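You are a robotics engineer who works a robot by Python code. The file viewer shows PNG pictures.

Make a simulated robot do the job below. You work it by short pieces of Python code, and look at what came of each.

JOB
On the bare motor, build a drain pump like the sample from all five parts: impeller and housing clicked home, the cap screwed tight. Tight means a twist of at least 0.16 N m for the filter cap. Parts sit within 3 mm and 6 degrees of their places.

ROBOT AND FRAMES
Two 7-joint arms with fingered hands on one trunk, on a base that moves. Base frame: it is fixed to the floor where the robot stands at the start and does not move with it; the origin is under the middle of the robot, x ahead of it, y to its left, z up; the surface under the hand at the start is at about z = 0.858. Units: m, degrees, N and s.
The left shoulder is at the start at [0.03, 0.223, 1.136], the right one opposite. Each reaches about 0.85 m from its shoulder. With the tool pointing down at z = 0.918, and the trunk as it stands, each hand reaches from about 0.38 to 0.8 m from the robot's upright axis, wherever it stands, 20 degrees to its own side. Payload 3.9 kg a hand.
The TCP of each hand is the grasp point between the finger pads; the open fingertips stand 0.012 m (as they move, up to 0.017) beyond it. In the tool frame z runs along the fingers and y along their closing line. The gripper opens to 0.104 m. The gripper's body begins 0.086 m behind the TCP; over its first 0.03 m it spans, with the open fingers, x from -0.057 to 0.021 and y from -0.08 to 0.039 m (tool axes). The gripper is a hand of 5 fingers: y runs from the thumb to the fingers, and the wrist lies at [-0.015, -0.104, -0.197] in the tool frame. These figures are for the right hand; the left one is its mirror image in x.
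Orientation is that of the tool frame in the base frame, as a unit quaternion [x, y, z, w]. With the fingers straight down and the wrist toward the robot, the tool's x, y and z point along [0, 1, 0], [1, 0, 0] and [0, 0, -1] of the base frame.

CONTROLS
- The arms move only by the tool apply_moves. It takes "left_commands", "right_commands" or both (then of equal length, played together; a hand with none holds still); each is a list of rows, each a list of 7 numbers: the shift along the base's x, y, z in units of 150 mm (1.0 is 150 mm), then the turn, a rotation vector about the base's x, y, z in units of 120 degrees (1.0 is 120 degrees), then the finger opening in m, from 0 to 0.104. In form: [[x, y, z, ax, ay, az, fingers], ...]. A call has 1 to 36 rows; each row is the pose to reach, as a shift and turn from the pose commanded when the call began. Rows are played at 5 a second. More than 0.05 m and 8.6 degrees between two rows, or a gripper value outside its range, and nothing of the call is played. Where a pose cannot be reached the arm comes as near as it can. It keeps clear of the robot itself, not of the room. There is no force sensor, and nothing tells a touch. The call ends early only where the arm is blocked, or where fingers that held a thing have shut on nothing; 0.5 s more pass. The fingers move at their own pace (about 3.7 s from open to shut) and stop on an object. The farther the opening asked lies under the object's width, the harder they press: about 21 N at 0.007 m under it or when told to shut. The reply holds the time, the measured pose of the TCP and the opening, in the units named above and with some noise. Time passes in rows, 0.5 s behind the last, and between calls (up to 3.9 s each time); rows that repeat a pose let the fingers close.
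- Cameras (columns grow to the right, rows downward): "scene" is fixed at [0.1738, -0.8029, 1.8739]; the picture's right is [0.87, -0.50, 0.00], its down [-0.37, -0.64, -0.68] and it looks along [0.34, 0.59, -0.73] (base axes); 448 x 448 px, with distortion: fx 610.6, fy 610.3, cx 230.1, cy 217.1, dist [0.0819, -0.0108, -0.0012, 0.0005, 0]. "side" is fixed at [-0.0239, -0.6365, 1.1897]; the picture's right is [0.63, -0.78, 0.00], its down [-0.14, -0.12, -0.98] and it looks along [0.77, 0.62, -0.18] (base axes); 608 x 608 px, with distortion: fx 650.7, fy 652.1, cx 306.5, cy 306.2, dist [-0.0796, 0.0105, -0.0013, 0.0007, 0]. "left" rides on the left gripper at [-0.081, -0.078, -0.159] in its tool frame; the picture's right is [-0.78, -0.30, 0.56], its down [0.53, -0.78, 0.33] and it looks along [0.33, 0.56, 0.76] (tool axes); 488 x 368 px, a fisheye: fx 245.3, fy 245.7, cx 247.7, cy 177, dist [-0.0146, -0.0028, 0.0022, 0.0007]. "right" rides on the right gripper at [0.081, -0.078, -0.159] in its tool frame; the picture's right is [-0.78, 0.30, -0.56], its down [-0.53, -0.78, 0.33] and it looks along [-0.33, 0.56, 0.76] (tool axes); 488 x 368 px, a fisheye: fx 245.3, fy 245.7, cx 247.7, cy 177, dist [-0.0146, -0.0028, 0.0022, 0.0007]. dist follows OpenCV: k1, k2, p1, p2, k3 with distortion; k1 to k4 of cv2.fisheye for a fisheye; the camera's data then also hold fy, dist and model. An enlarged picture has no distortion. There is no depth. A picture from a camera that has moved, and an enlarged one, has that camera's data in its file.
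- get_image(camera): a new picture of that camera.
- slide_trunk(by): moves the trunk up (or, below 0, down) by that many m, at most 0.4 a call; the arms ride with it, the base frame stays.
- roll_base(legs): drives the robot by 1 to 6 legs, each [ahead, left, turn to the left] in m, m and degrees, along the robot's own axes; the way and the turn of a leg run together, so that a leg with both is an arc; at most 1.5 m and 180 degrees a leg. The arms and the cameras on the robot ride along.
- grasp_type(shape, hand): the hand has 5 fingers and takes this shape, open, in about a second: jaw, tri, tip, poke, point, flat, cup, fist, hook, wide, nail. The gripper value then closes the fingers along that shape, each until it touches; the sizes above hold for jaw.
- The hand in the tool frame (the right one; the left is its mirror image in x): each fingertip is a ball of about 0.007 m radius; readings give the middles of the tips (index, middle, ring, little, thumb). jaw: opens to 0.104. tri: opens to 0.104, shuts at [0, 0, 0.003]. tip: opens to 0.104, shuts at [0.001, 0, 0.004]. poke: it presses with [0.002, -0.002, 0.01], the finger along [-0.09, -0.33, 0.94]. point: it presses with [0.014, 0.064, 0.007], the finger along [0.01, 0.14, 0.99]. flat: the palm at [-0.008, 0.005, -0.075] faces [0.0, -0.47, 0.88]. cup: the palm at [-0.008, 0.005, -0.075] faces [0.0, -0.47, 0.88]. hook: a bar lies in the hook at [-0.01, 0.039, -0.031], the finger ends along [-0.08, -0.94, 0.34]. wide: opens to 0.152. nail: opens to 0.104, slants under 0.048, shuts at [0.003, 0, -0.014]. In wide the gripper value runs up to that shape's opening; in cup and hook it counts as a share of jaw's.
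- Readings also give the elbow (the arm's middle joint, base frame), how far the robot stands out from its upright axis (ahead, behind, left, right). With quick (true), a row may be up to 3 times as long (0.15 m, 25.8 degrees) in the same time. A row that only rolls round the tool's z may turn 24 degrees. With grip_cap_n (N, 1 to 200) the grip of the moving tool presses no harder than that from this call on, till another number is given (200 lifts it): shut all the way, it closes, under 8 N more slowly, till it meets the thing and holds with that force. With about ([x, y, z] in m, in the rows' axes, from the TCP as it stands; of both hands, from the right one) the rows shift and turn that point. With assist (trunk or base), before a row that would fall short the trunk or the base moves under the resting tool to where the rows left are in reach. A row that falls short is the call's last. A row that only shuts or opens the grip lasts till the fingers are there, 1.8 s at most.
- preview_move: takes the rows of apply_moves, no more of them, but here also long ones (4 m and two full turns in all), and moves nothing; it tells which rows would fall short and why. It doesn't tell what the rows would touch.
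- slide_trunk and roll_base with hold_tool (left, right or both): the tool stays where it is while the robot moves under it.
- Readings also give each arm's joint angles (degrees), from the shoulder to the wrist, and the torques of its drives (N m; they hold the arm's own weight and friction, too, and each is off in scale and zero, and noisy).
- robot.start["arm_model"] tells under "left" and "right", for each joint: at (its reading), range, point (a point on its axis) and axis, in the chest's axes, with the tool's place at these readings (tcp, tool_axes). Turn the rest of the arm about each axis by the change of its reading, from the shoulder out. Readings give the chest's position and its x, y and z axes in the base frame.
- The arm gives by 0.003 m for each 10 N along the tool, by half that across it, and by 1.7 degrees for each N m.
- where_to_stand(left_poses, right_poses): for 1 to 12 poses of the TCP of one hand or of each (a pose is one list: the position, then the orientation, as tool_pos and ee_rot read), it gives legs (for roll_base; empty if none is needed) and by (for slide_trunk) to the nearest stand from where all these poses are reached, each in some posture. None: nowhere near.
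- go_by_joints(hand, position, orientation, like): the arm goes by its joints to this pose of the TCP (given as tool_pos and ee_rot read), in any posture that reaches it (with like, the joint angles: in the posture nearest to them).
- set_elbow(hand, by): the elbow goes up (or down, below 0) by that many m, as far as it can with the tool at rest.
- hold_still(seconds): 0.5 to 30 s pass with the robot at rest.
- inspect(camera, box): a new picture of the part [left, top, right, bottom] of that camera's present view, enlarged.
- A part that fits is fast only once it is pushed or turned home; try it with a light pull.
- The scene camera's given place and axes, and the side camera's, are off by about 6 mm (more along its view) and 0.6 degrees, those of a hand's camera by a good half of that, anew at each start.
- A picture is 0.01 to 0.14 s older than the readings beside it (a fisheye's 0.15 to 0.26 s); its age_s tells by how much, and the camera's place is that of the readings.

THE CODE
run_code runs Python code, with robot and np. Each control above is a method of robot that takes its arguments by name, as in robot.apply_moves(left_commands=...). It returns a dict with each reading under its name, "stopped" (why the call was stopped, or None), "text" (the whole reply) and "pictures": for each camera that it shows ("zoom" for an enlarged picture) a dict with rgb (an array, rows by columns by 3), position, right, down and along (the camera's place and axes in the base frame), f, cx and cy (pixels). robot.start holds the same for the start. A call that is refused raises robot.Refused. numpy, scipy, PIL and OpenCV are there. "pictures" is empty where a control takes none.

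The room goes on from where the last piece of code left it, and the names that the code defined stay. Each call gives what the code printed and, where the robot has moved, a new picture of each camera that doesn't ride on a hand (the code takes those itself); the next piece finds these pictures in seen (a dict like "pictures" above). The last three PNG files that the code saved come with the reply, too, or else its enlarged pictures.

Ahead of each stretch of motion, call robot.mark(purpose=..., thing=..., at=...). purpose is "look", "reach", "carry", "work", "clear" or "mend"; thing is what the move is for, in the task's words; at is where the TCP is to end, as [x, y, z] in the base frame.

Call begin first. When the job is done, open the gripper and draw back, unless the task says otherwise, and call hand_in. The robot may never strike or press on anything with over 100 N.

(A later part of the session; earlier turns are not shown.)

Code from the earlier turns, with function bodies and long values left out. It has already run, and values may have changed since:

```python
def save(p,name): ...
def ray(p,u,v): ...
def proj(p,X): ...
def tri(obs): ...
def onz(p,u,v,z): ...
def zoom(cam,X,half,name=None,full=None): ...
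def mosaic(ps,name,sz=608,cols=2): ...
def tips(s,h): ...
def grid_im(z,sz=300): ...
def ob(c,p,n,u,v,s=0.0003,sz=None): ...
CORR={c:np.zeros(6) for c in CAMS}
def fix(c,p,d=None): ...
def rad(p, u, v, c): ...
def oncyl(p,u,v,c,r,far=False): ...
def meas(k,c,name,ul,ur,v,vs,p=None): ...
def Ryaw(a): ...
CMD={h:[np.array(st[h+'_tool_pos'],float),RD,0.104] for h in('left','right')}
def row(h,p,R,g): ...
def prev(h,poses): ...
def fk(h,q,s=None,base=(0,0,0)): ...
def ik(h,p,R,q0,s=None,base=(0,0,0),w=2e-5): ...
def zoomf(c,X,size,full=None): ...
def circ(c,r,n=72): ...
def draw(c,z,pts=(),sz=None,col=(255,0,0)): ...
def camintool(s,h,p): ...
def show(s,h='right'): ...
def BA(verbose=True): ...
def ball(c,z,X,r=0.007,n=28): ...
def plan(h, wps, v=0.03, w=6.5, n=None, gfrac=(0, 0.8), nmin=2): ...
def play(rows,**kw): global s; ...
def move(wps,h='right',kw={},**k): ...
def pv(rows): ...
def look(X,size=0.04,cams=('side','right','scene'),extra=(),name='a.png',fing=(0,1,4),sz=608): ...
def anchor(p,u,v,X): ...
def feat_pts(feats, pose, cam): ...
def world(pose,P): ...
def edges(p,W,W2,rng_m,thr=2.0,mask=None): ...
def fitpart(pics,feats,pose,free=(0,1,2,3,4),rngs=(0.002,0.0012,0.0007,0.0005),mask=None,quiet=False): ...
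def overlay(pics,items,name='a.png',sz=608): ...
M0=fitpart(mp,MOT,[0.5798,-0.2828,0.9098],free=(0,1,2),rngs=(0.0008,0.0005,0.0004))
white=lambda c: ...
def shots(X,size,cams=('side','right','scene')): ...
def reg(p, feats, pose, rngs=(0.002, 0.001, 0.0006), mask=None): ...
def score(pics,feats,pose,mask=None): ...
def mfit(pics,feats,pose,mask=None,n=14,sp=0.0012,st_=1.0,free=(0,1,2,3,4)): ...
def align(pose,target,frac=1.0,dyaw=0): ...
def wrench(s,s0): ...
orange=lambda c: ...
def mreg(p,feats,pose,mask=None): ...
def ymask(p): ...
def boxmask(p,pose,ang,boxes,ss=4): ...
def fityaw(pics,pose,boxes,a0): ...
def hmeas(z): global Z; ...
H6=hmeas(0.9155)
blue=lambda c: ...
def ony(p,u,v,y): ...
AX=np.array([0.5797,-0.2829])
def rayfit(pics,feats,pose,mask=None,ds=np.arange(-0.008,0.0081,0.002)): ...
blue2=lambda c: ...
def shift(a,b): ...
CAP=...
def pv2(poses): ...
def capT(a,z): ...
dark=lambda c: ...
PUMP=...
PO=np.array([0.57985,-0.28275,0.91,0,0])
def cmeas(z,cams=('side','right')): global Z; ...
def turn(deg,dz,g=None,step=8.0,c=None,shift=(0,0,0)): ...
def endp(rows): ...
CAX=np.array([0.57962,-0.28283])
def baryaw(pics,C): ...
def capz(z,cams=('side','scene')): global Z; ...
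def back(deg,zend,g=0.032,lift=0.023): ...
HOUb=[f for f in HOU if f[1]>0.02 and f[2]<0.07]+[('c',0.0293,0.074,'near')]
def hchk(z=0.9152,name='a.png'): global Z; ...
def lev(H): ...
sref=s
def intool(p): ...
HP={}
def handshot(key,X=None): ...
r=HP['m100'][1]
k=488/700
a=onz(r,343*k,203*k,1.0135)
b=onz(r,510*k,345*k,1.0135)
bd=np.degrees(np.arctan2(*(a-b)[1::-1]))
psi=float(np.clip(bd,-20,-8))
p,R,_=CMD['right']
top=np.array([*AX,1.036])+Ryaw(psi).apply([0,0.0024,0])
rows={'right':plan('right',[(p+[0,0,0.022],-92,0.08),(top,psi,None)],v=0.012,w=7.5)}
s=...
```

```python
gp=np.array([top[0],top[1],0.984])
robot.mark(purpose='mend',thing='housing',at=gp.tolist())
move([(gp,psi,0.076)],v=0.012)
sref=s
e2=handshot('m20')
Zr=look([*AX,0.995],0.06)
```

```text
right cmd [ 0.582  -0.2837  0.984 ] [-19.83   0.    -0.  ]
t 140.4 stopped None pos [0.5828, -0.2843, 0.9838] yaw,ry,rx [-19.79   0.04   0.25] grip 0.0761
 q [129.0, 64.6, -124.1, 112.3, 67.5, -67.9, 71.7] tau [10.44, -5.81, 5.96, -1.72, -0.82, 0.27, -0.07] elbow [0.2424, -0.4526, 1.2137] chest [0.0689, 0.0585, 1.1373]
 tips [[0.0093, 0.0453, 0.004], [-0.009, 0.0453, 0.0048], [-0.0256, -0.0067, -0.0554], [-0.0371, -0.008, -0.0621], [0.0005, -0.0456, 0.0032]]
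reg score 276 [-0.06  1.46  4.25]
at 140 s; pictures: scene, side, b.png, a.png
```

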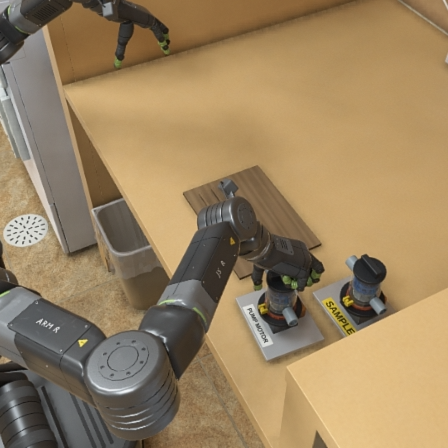

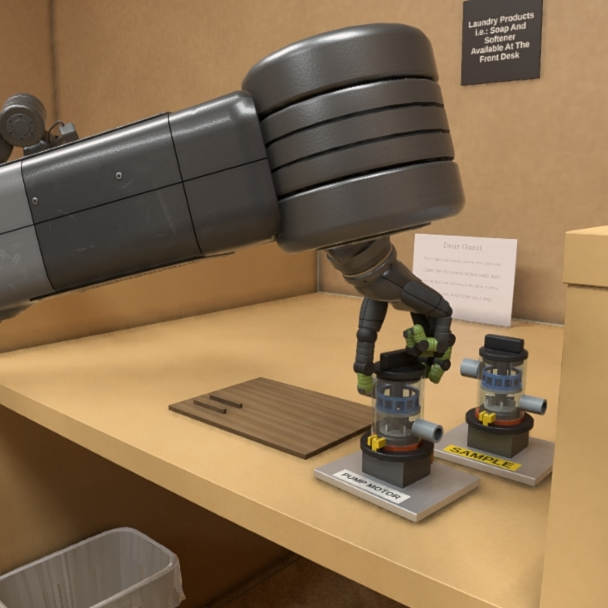

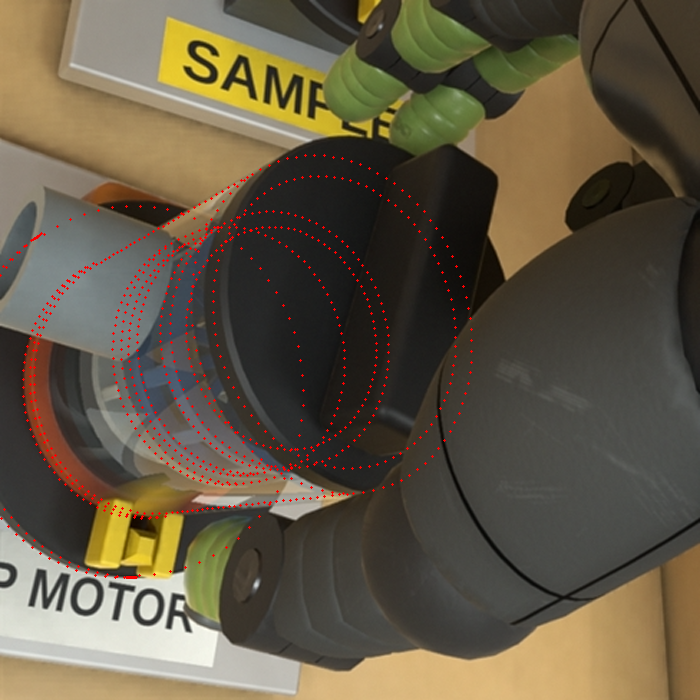

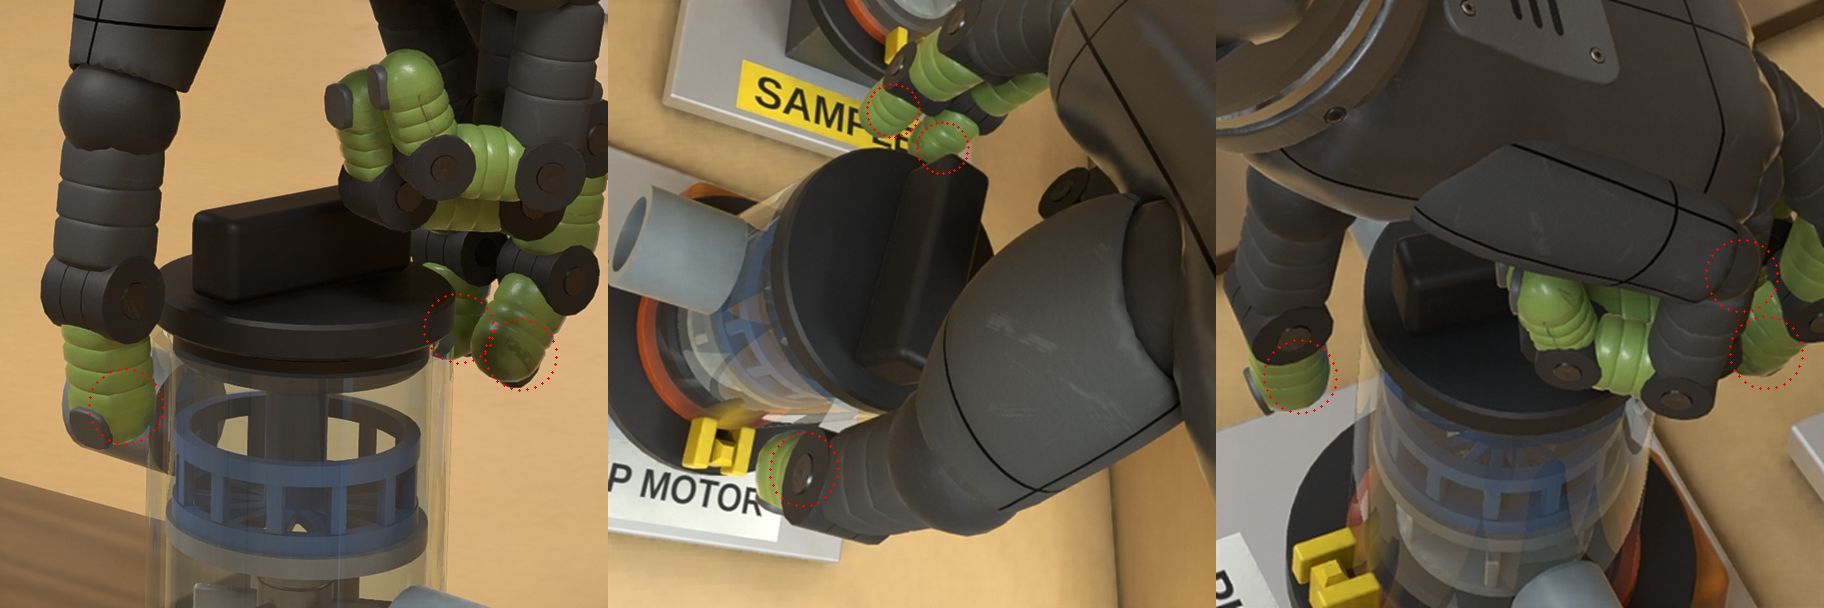

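```python
p,R,_=CMD['right']; p=p+[0,-0.0008,0]
robot.mark(purpose='mend',thing='housing',at=p.tolist())
play({'right':[row('right',p,R,0.068),row('right',p,R,0),row('right',p,R,0)]},grip_cap_n=18)
wrench(s,sref)
H24=hchk(0.915)
```

```text
right cmd [ 0.582  -0.2845  0.984 ] [-19.83   0.    -0.  ]
t 142.9 stopped None pos [0.5823, -0.285, 0.9839] yaw,ry,rx [-19.79  -0.12   0.23] grip 0.0472
 q [129.0, 64.7, -124.1, 112.3, 67.3, -67.9, 71.6] tau [10.8, -5.07, 5.96, -0.41, -0.42, 0.04, -0.02] elbow [0.2417, -0.4509, 1.2143] chest [0.0691, 0.0584, 1.1373]
 tips [[0.0092, 0.0277, 0.0044], [-0.0086, 0.0294, 0.005], [-0.0257, -0.0071, -0.0636], [-0.0358, -0.0068, -0.0677], [-0.0002, -0.0382, 0.0028]]
dtau [ 0.36  0.74  0.    1.31  0.4  -0.23  0.05] force by hand [-3.4  0.7  1.5]
 score 294 [0.57906, -0.28266, 0.91628] tilt [-0.07 -0.52] to motor mm [-0.87 -0.03  6.25]
 score 293 [0.57906, -0.28266, 0.91628] tilt [-0.07 -0.52] to motor mm [-0.87 -0.03  6.24]
 score 293 [0.57904, -0.28265, 0.91627] tilt [-0.07 -0.5 ] to motor mm [-0.89 -0.03  6.24]
lug [(np.float64(172.6), np.float64(0.83)), (np.float64(173.6), np.float64(0.87))]
at 143 s; pictures: scene, side, a.png
```

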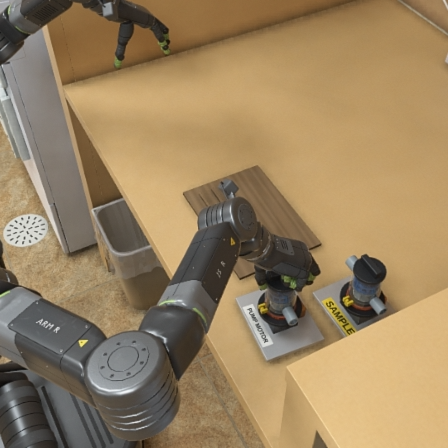

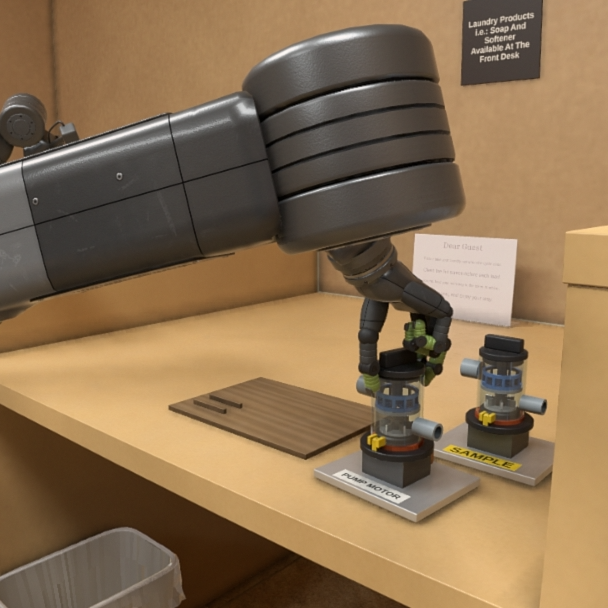

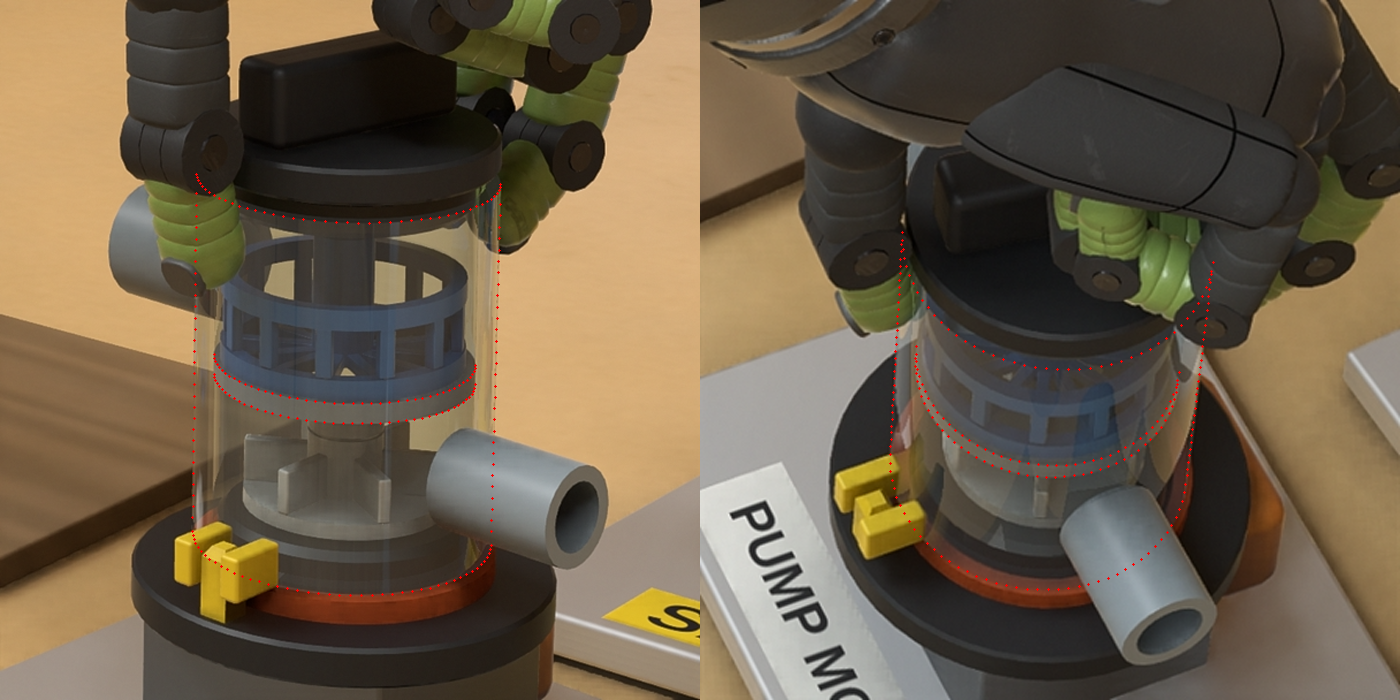

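```python
p,R,_=CMD['right']; p=p+[0.0015,-0.0003,0]
robot.mark(purpose='mend',thing='housing',at=(p-[0,0,0.010]).tolist())
play({'right':[row('right',p-[0,0,d],R,0) for d in(0.0005,0.0025,0.0055,0.008,0.010)]})
wrench(s,sref)
H25=hchk(0.915)
```

```text
right cmd [ 0.5835 -0.2848  0.974 ] [-19.83   0.    -0.  ]
t 144.4 stopped None pos [0.584, -0.2851, 0.9819] yaw,ry,rx [-19.79  -0.31   0.36] grip 0.0472
 q [125.6, 65.4, -120.7, 111.7, 66.3, -68.4, 71.0] tau [6.08, -4.33, 2.04, -0.37, 0.19, -0.46, -0.22] elbow [0.2427, -0.4534, 1.204] chest [0.0682, 0.0599, 1.1376]
 tips [[0.0096, 0.0267, 0.0042], [-0.009, 0.0294, 0.0042], [-0.0242, -0.0043, -0.0663], [-0.0376, -0.0064, -0.0699], [-0.0002, -0.0382, 0.0028]]
dtau [-4.36  1.48 -3.92  1.35  1.01 -0.73 -0.15] force by hand [-2.4 -0.3 -8.7]
 score 280 [0.57955, -0.2829, 0.91496] tilt [0.03 0.04] to motor mm [-0.38 -0.27  4.93]
 score 280 [0.57953, -0.28287, 0.91495] tilt [0.04 0.07] to motor mm [-0.41 -0.24  4.91]
 score 278 [0.57962, -0.28293, 0.91498] tilt [ 0.01 -0.03] to motor mm [-0.31 -0.3   4.95]
lug [(np.float64(173.2), np.float64(0.83)), (np.float64(173.8), np.float64(0.88))]
at 144 s; pictures: scene, side, a.png
```

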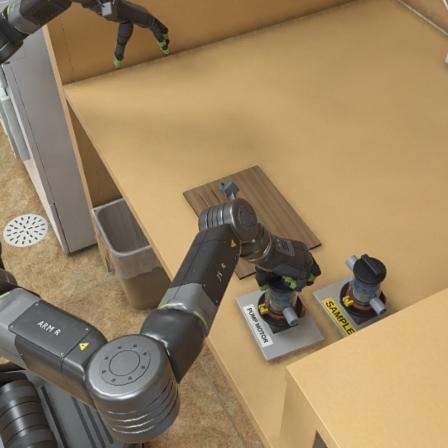

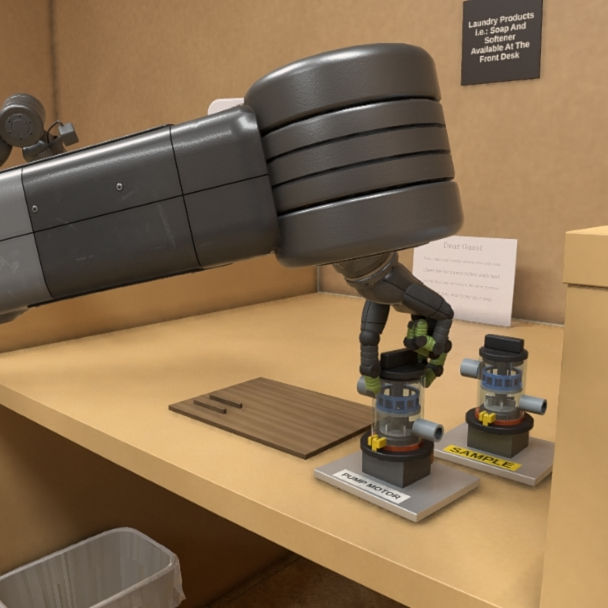

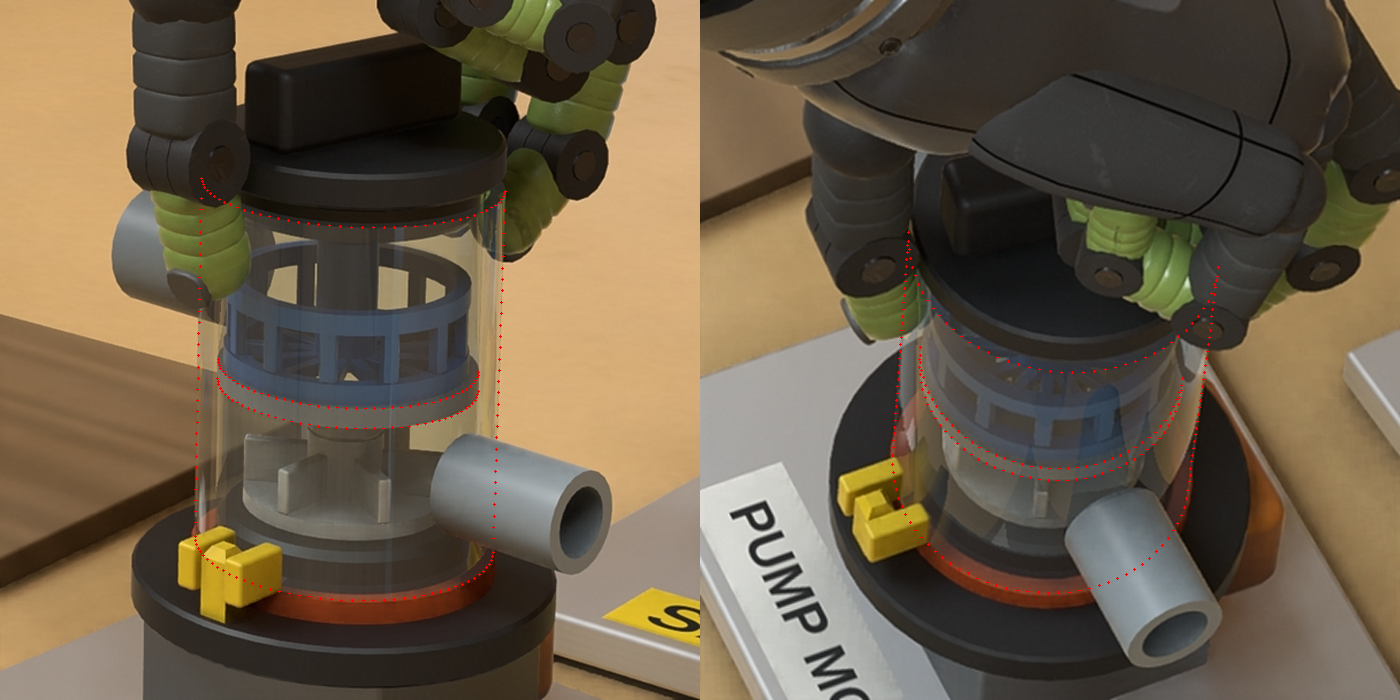

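```python
p,R,_=CMD['right']
robot.mark(purpose='mend',thing='housing',at=(p+[0,0,0.0115]).tolist())
play({'right':[row('right',p+[0,0,d],R,0) for d in(0.003,0.007,0.010,0.0115)]})
wrench(s,sref)
H26=hchk(0.915)
```

```text
right cmd [ 0.5835 -0.2848  0.9855] [-19.83   0.    -0.  ]
t 145.5 stopped None pos [0.5839, -0.2853, 0.9827] yaw,ry,rx [-19.63   0.13   0.19] grip 0.0471
 q [125.9, 65.4, -120.3, 111.9, 66.9, -69.1, 70.4] tau [13.14, -4.04, 7.6, -1.96, -1.29, -0.25, -0.05] elbow [0.2449, -0.4524, 1.2064] chest [0.0697, 0.0591, 1.1374]
 tips [[0.0085, 0.0281, 0.004], [-0.009, 0.0294, 0.0042], [-0.0242, -0.0043, -0.0663], [-0.0376, -0.0064, -0.0699], [-0.0002, -0.0382, 0.0028]]
dtau [ 2.7   1.77  1.64 -0.24 -0.47 -0.52  0.02] force by hand [-3.1 -2.4  6.6]
 score 277 [0.57964, -0.283, 0.915] tilt [-0.02 -0.06] to motor mm [-0.29 -0.37  4.96]
 score 277 [0.57962, -0.28296, 0.915] tilt [ 0.01 -0.04] to motor mm [-0.31 -0.33  4.96]
 score 275 [0.57962, -0.28295, 0.91498] tilt [ 0.01 -0.03] to motor mm [-0.31 -0.32  4.95]
lug [(np.float64(172.6), np.float64(0.83)), (np.float64(173.6), np.float64(0.86))]
at 145 s; pictures: scene, side, a.png
```

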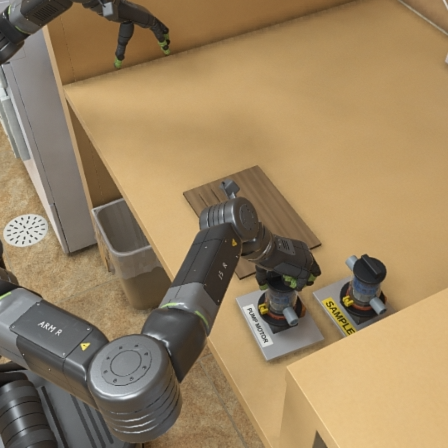

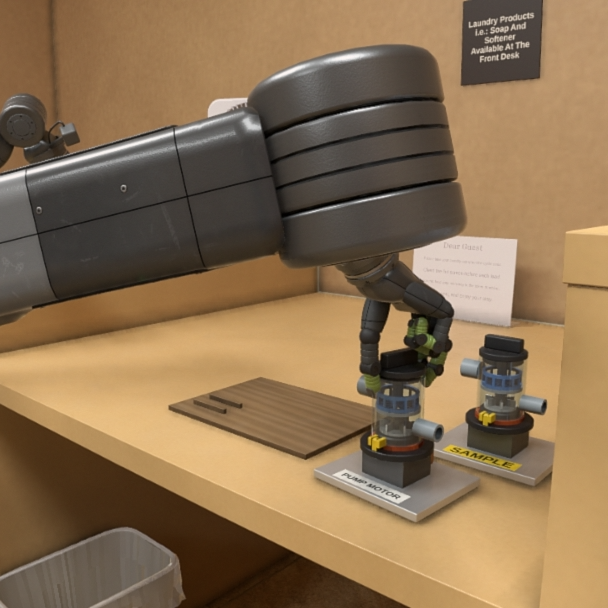

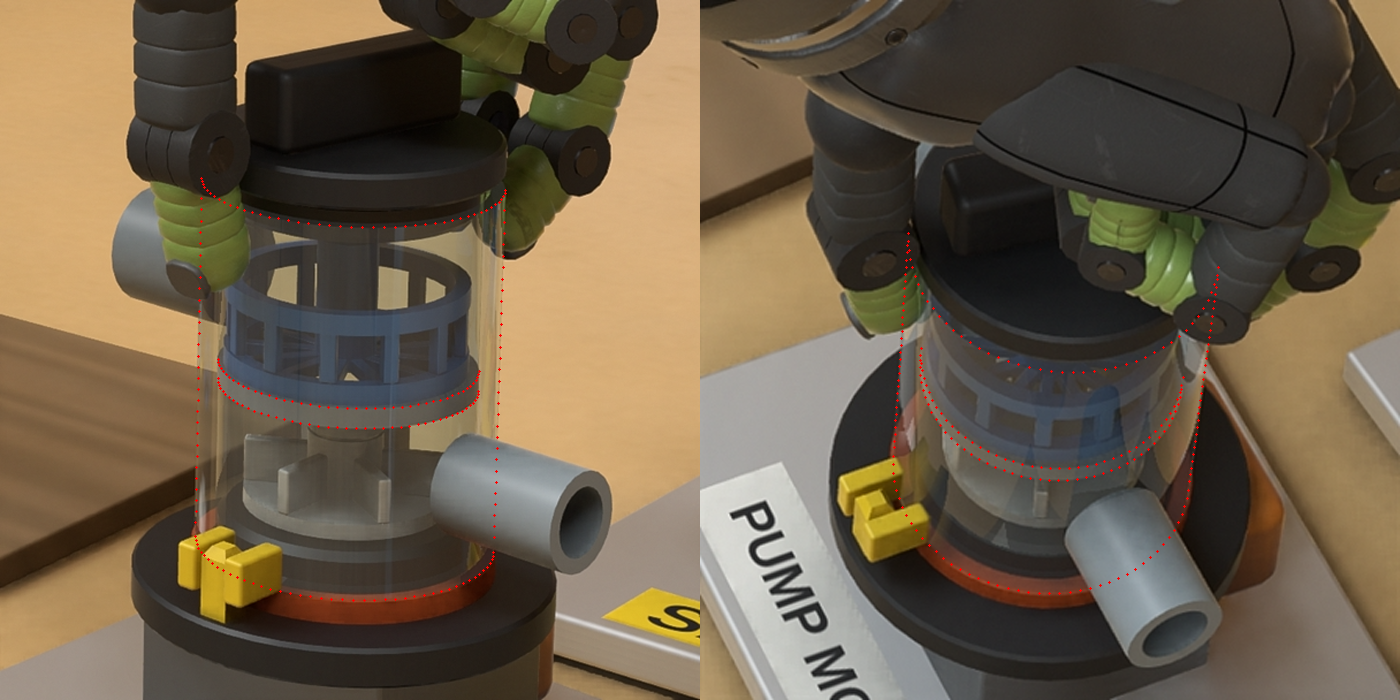

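```python
p,R,_=CMD['right']
CC=np.array([0.5799,-0.2834])
gp=np.array([*CC,0.9831+0.029])
robot.mark(purpose='reach',thing='filter cap',at=gp.tolist())
play({'right':[row('right',p-[0,0,0.002],R,0),row('right',p-[0,0,0.002],R,0.070)]+plan('right',[(p+[-0.001,0,0.015],-20.5,0.070),(gp,-21,0.066)],v=0.01)})
sref=s
Zr=look([*AX,1.0],0.055)
```

```text
right cmd [ 0.5799 -0.2834  1.0121] [-21.   0.  -0.]
t 148.1 stopped None pos [0.5808, -0.2857, 1.0123] yaw,ry,rx [-21.09  -0.03   0.16] grip 0.0657
 q [128.4, 65.1, -117.9, 111.6, 69.9, -73.3, 69.7] tau [10.59, -6.23, 6.17, -1.42, -0.68, 0.24, -0.03] elbow [0.2388, -0.4542, 1.2157] chest [0.0693, 0.0601, 1.1374]
 tips [[0.0076, 0.0399, 0.0033], [-0.0095, 0.0399, 0.004], [-0.0251, -0.006, -0.0553], [-0.0374, -0.0088, -0.0623], [-0.0002, -0.0403, 0.0036]]
at 148 s; pictures: scene, side, a.png
```

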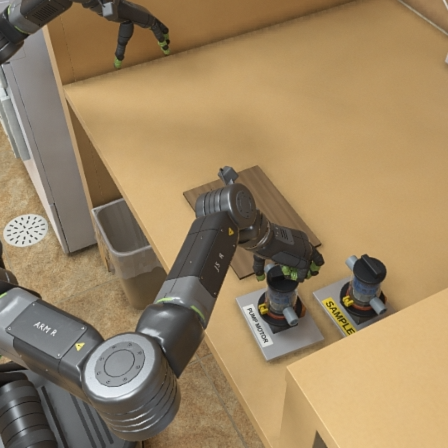

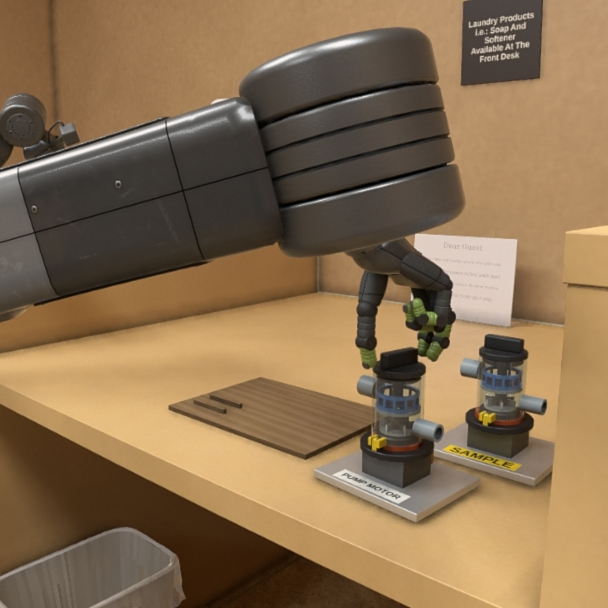

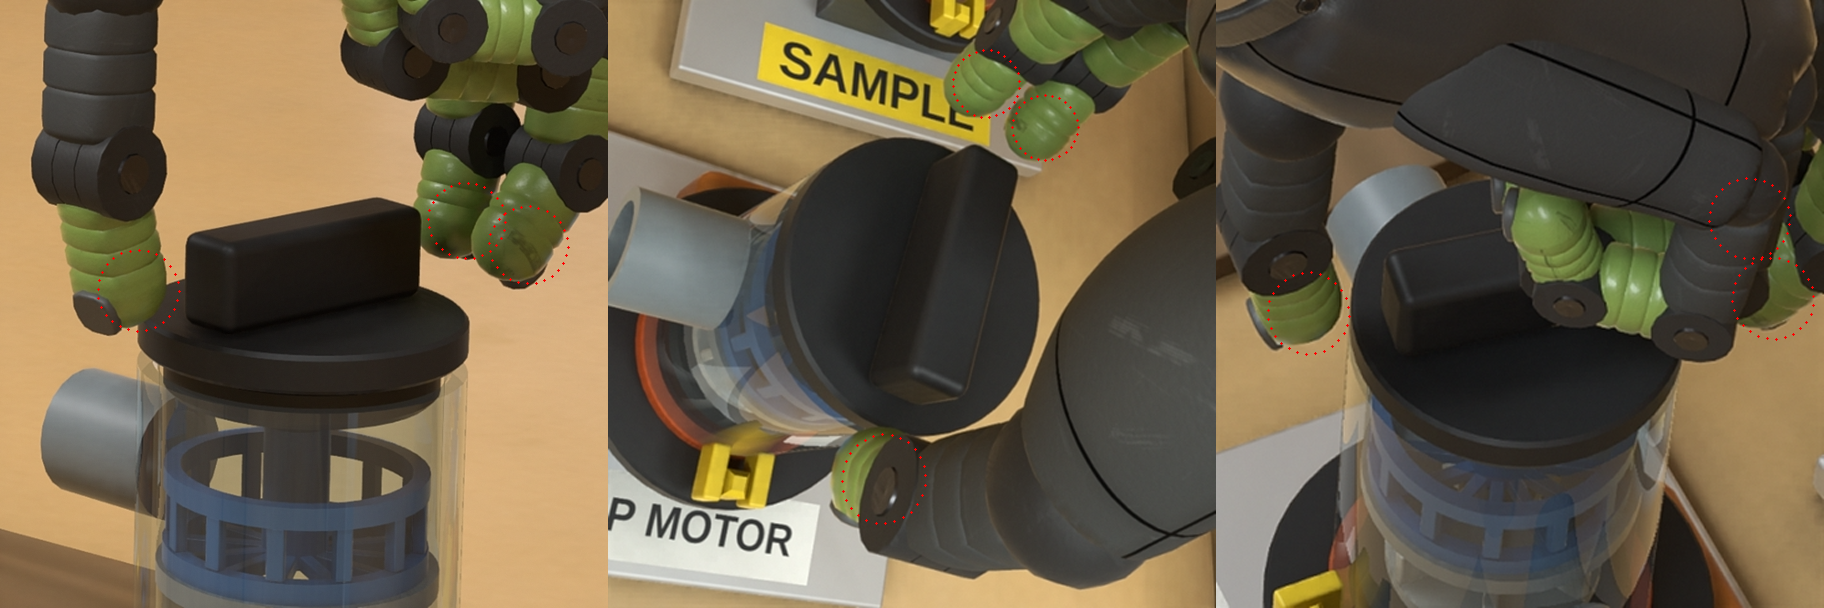

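```python
sd=fix('side',Zr['side']); sc_=fix('scene',Zr['scene']); k=488/608
CP=np.array([*CAX,0.9831,np.radians(.25),np.radians(-.25)])
rt=mreg(fix('right',Zr['right']),CAP,CP,mask=dark)
T=np.array([tri([(sd,457,222),(rt,(978-608)*k,86*k)])[0],tri([(sd,511,246),(rt,(1039-608)*k,127*k)])[0],tri([(sd,122,286),(rt,(876-608)*k,474*k),(sc_,(1297-1216)*448/608,303*448/608)])[0]])
print(Ryaw(-21).inv().apply(T-[*CAX,0.9831])*1000)
p,R,_=CMD['right']
robot.mark(purpose='reach',thing='filter cap',at=p.tolist())
play({'right':[row('right',p,R,0),row('right',p,R,0)]},grip_cap_n=7)
wrench(s,sref)
C9=capz(0.9831)
```

```text
reg score 128 [-0.78  1.24 -0.62]
[[  7.124   40.4142 -24.9442]
 [ -9.318   39.9504 -24.6837]
 [  0.4415 -39.6    -25.7419]]
right cmd [ 0.5799 -0.2834  1.0121] [-21.   0.  -0.]
t 150.8 stopped None pos [0.5806, -0.2858, 1.0118] yaw,ry,rx [-21.19   0.13   0.19] grip 0.0391
 q [128.3, 65.0, -118.0, 111.6, 69.8, -73.4, 69.9] tau [10.06, -6.82, 6.62, -0.4, -0.42, 0.6, 0.06] elbow [0.2435, -0.4524, 1.2172] chest [0.0692, 0.0598, 1.1374]
 tips [[0.0089, 0.0283, 0.0036], [-0.0094, 0.0222, 0.0045], [-0.0246, -0.0063, -0.064], [-0.0372, -0.006, -0.0691], [0.0003, -0.03, 0.0029]]
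dtau [-0.53 -0.59  0.45  1.02  0.26  0.36  0.09] force by hand [ 0.3  2.1 -0.4]
 score 217 [0.57962, -0.28283, 0.9833] tilt [ 0.25 -0.25] to motor mm [-0.31 -0.2  73.26]
 score 217 [0.57962, -0.28283, 0.9833] tilt [ 0.25 -0.25] to motor mm [-0.31 -0.2  73.26]
 score 217 [0.57962, -0.28283, 0.9833] tilt [ 0.25 -0.25] to motor mm [-0.31 -0.2  73.26]
bar [(69, np.float64(81.0)), (68, np.float64(85.0)), (68, np.float64(80.0)), (67, np.float64(86.0))]
at 151 s; pictures: scene, side, a.png
```

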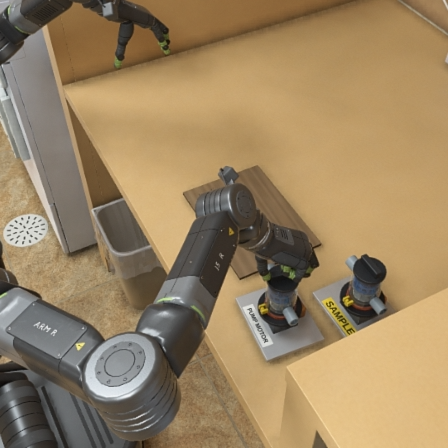

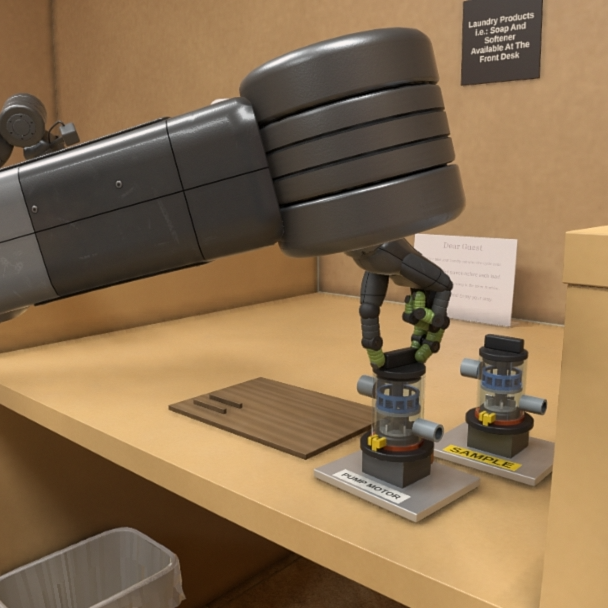

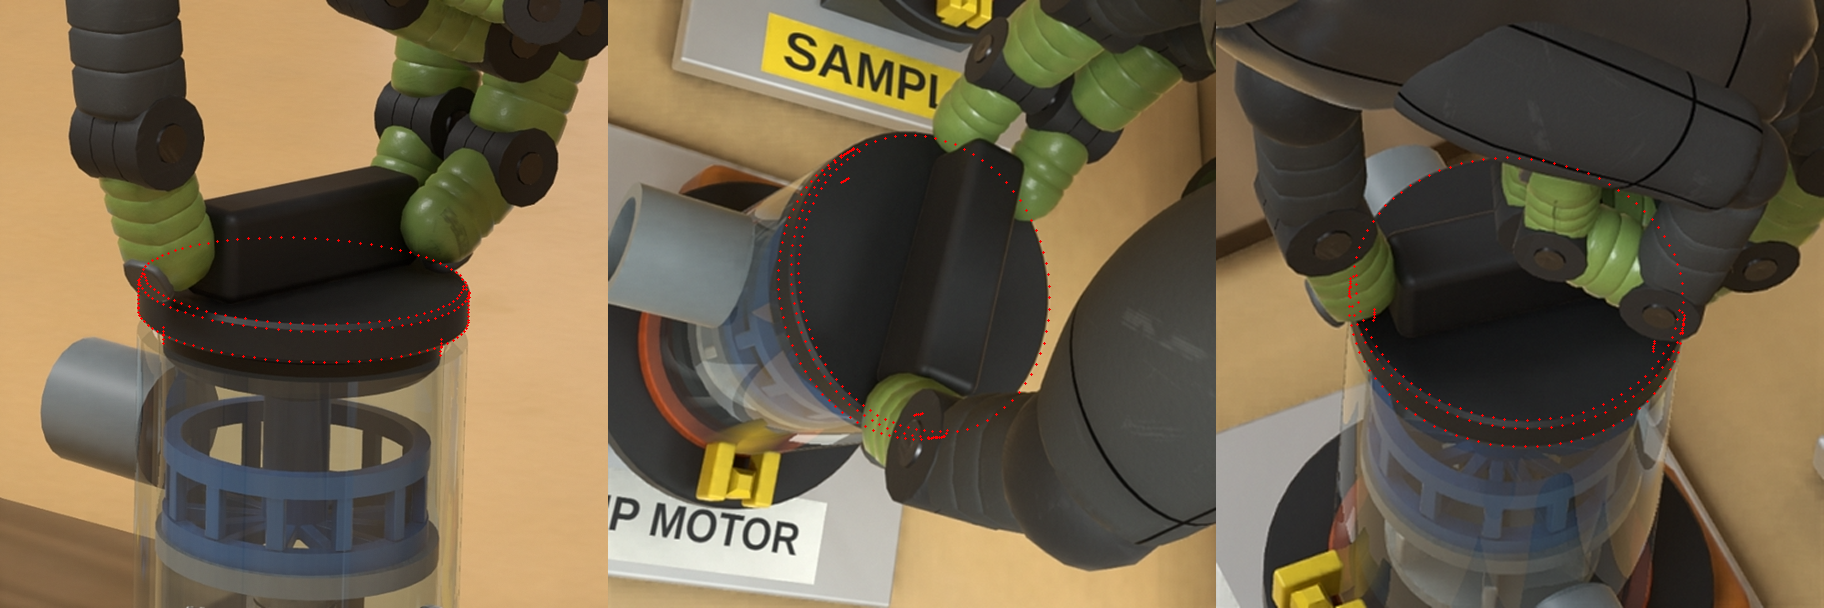

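```python
rows={'right':turn(-84,-0.0008,0.0,c=CC)}
if pv(rows):
    robot.mark(purpose='work',thing='filter cap',at=endp(rows['right']))
    play(rows)
def hq():
    Zh=shots([M0[0],M0[1],0.955],0.07,('side','scene'))
    return Zh
def hfit(cams=('side','scene')):
    Zh=hq()
    if len(cams)==2: return mfit([Zh[c] for c in cams],HOUb,H6,n=3,sp=0.0005,st_=0.5)
    return mfit([Zh['side']],HOUb,H6,n=3,sp=0.0005,st_=0.5,free=(2,3,4))
C10=capz(0.9825); hfit()
```

```text
['every row is in reach']
right cmd [ 0.5799 -0.2834  1.0113] [-105.    0.   -0.]
t 153.6 stopped None pos [0.5786, -0.2824, 1.0112] yaw,ry,rx [-104.93    0.23    0.03] grip 0.0384
 q [122.9, 38.4, -121.6, 86.1, 91.5, -109.9, 142.3] tau [14.96, -4.28, 6.5, -1.95, -0.5, -0.03, 0.03] elbow [0.3481, -0.3526, 1.2589] chest [0.0697, 0.0603, 1.1379]
 tips [[0.0096, 0.0287, 0.0049], [-0.0094, 0.0222, 0.0045], [-0.0253, -0.0055, -0.0646], [-0.0371, -0.0059, -0.0703], [-0.0001, -0.029, 0.0031]]
 score 221 [0.57962, -0.28283, 0.98262] tilt [ 0.25 -0.25] to motor mm [-0.31 -0.2  72.59]
 score 221 [0.57962, -0.28283, 0.98262] tilt [ 0.25 -0.25] to motor mm [-0.31 -0.2  72.59]
 score 221 [0.57962, -0.28283, 0.98262] tilt [ 0.25 -0.25] to motor mm [-0.31 -0.2  72.59]
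bar [(79, np.float64(-8.0)), (79, np.float64(-17.0)), (78, np.float64(-16.0)), (77, np.float64(-7.0))]
 score 297 [0.57956, -0.28289, 0.91491] tilt [0.02 0.14] to motor mm [-0.37 -0.26  4.87]
 score 294 [0.57959, -0.28292, 0.9149] tilt [0.   0.11] to motor mm [-0.34 -0.29  4.87]
 score 292 [0.57959, -0.28291, 0.91491] tilt [0.  0.1] to motor mm [-0.34 -0.28  4.87]
at 154 s; pictures: scene, side, a.png
```

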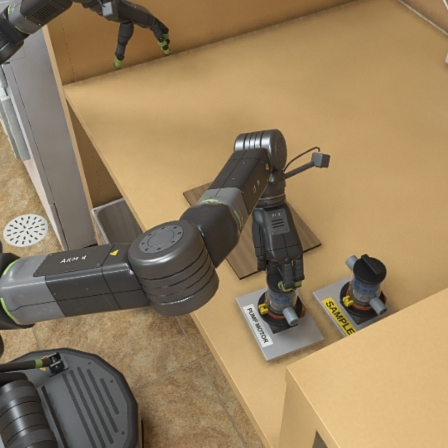

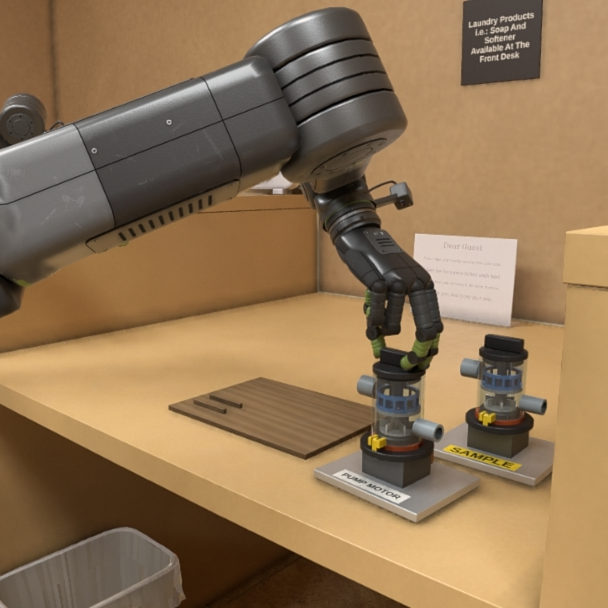

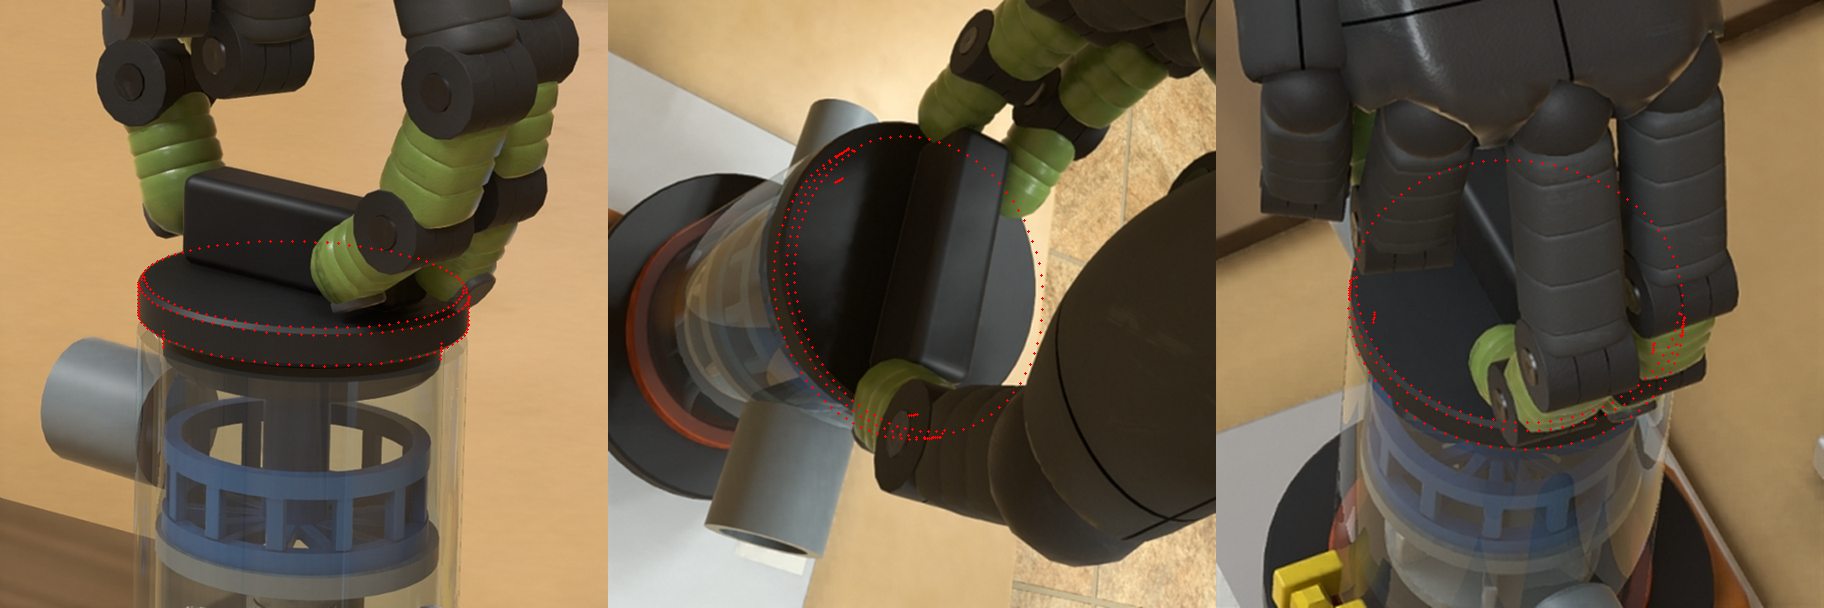

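```python
rows={'right':[[0,0,0,0,0,0,0.066]]+turn(180,0.0,0.066,step=8.4,c=CC)}
if pv(rows):
    robot.mark(purpose='reach',thing='filter cap',at=endp(rows['right']))
    play(rows)
sref=s
C11=capz(0.9826,('side',))
```

```text
['every row is in reach']
right cmd [ 0.5799 -0.2834  1.0113] [75.  0. -0.]
t 160.1 stopped None pos [0.5814, -0.2831, 1.0138] yaw,ry,rx [75.3   0.24 -0.08] grip 0.0656
 q [115.2, 62.0, -108.2, 77.6, 132.3, -75.4, -64.4] tau [13.22, -4.56, 6.15, -0.64, 0.53, 0.26, -0.02] elbow [0.2703, -0.4443, 1.193] chest [0.0687, 0.0576, 1.1379]
 tips [[0.009, 0.0403, 0.0039], [-0.0099, 0.0405, 0.0043], [-0.0256, -0.0072, -0.0562], [-0.0364, -0.0088, -0.0618], [-0.0002, -0.0414, 0.003]]
 score 115 [0.57962, -0.28283, 0.98256] tilt [ 0.25 -0.25] to motor mm [-0.31 -0.2  72.52]
 score 115 [0.57962, -0.28283, 0.98256] tilt [ 0.25 -0.25] to motor mm [-0.31 -0.2  72.52]
 score 115 [0.57962, -0.28283, 0.98256] tilt [ 0.25 -0.25] to motor mm [-0.31 -0.2  72.52]
bar [(45, np.float64(-7.0)), (45, np.float64(-8.0)), (44, np.float64(-6.0)), (44, np.float64(-9.0))]
at 160 s; pictures: scene, side, a.png
```

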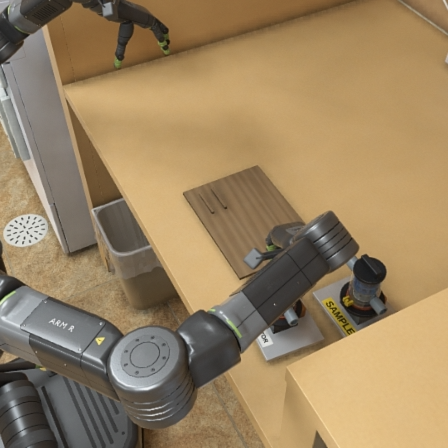

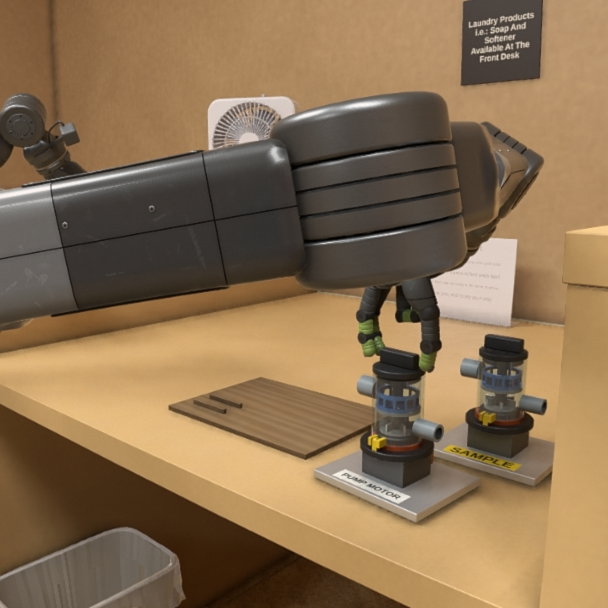

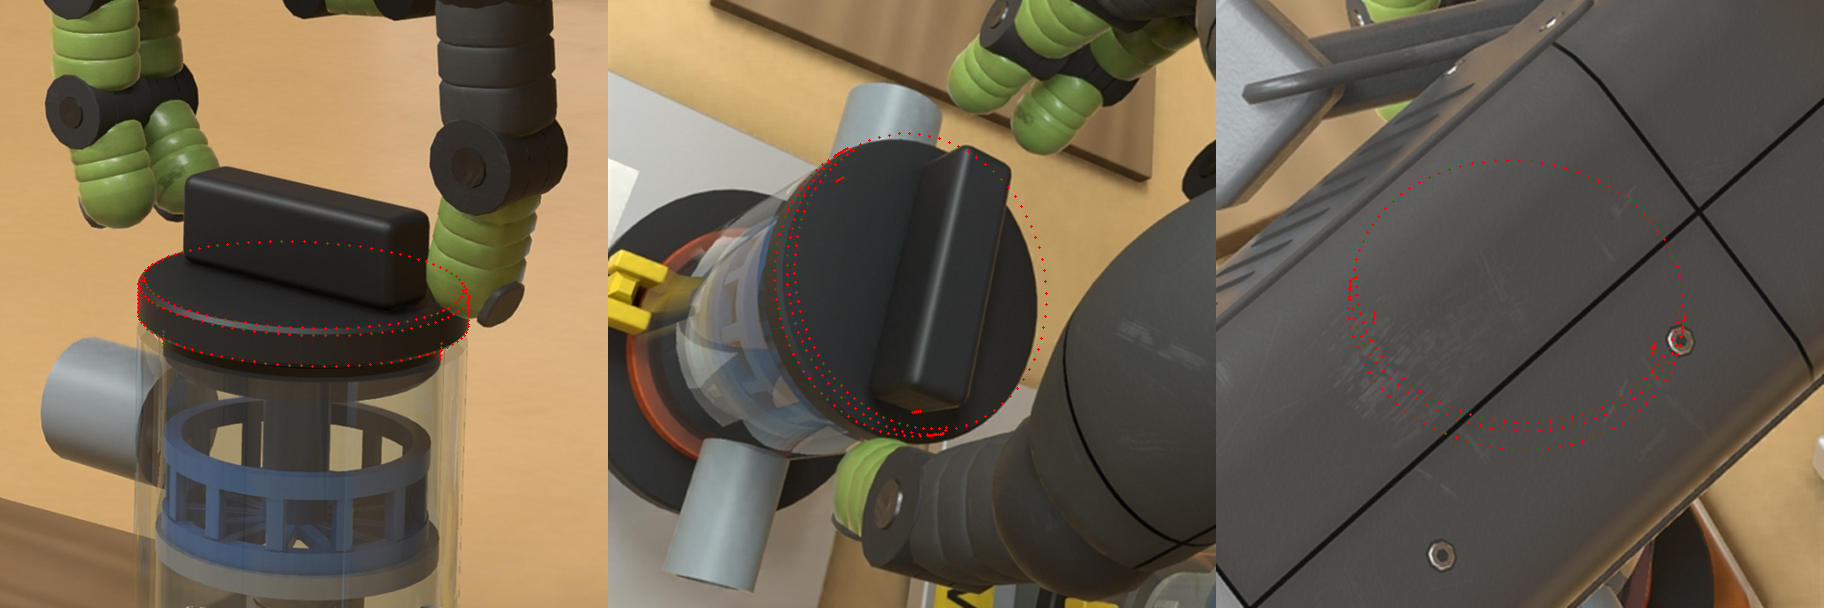

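```python
rows={'right':[[0,0,0,0,0,0,0.0]]*2+turn(-180,-0.0018,0.0,c=CC)}
if pv(rows):
    robot.mark(purpose='work',thing='filter cap',at=endp(rows['right']))
    play(rows)
C12=capz(0.9811); hfit()
```

```text
['every row is in reach']
right cmd [ 0.5799 -0.2834  1.0095] [-105.    0.   -0.]
t 168.0 stopped None pos [0.5782, -0.284, 1.0087] yaw,ry,rx [-104.93    0.39   -0.3 ] grip 0.0293
 q [123.5, 38.0, -123.3, 86.0, 92.3, -109.0, 142.2] tau [14.34, -4.28, 5.35, -2.79, -0.77, 0.22, 0.13] elbow [0.3482, -0.3509, 1.2583] chest [0.0699, 0.0594, 1.1386]
 tips [[0.0089, 0.0282, 0.0038], [-0.0091, 0.0068, 0.0039], [-0.0247, -0.0041, -0.0656], [-0.0367, -0.0046, -0.0717], [0.0003, -0.0286, 0.0025]]
 score 226 [0.57962, -0.28283, 0.98117] tilt [ 0.25 -0.25] to motor mm [-0.31 -0.2  71.14]
 score 226 [0.57962, -0.28283, 0.98117] tilt [ 0.25 -0.25] to motor mm [-0.31 -0.2  71.14]
 score 225 [0.57962, -0.28283, 0.98117] tilt [ 0.25 -0.25] to motor mm [-0.31 -0.2  71.14]
bar [(74, np.float64(-6.0)), (74, np.float64(-7.0)), (72, np.float64(-4.0)), (72, np.float64(-5.0))]
 score 289 [0.57914, -0.28308, 0.91457] tilt [-0.42  0.87] to motor mm [-0.79 -0.45  4.54]
 score 288 [0.57924, -0.28305, 0.91462] tilt [-0.34  0.72] to motor mm [-0.69 -0.43  4.59]
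 score 287 [0.57923, -0.28307, 0.91462] tilt [-0.36  0.74] to motor mm [-0.7  -0.44  4.59]
at 168 s; pictures: scene, side, a.png
```

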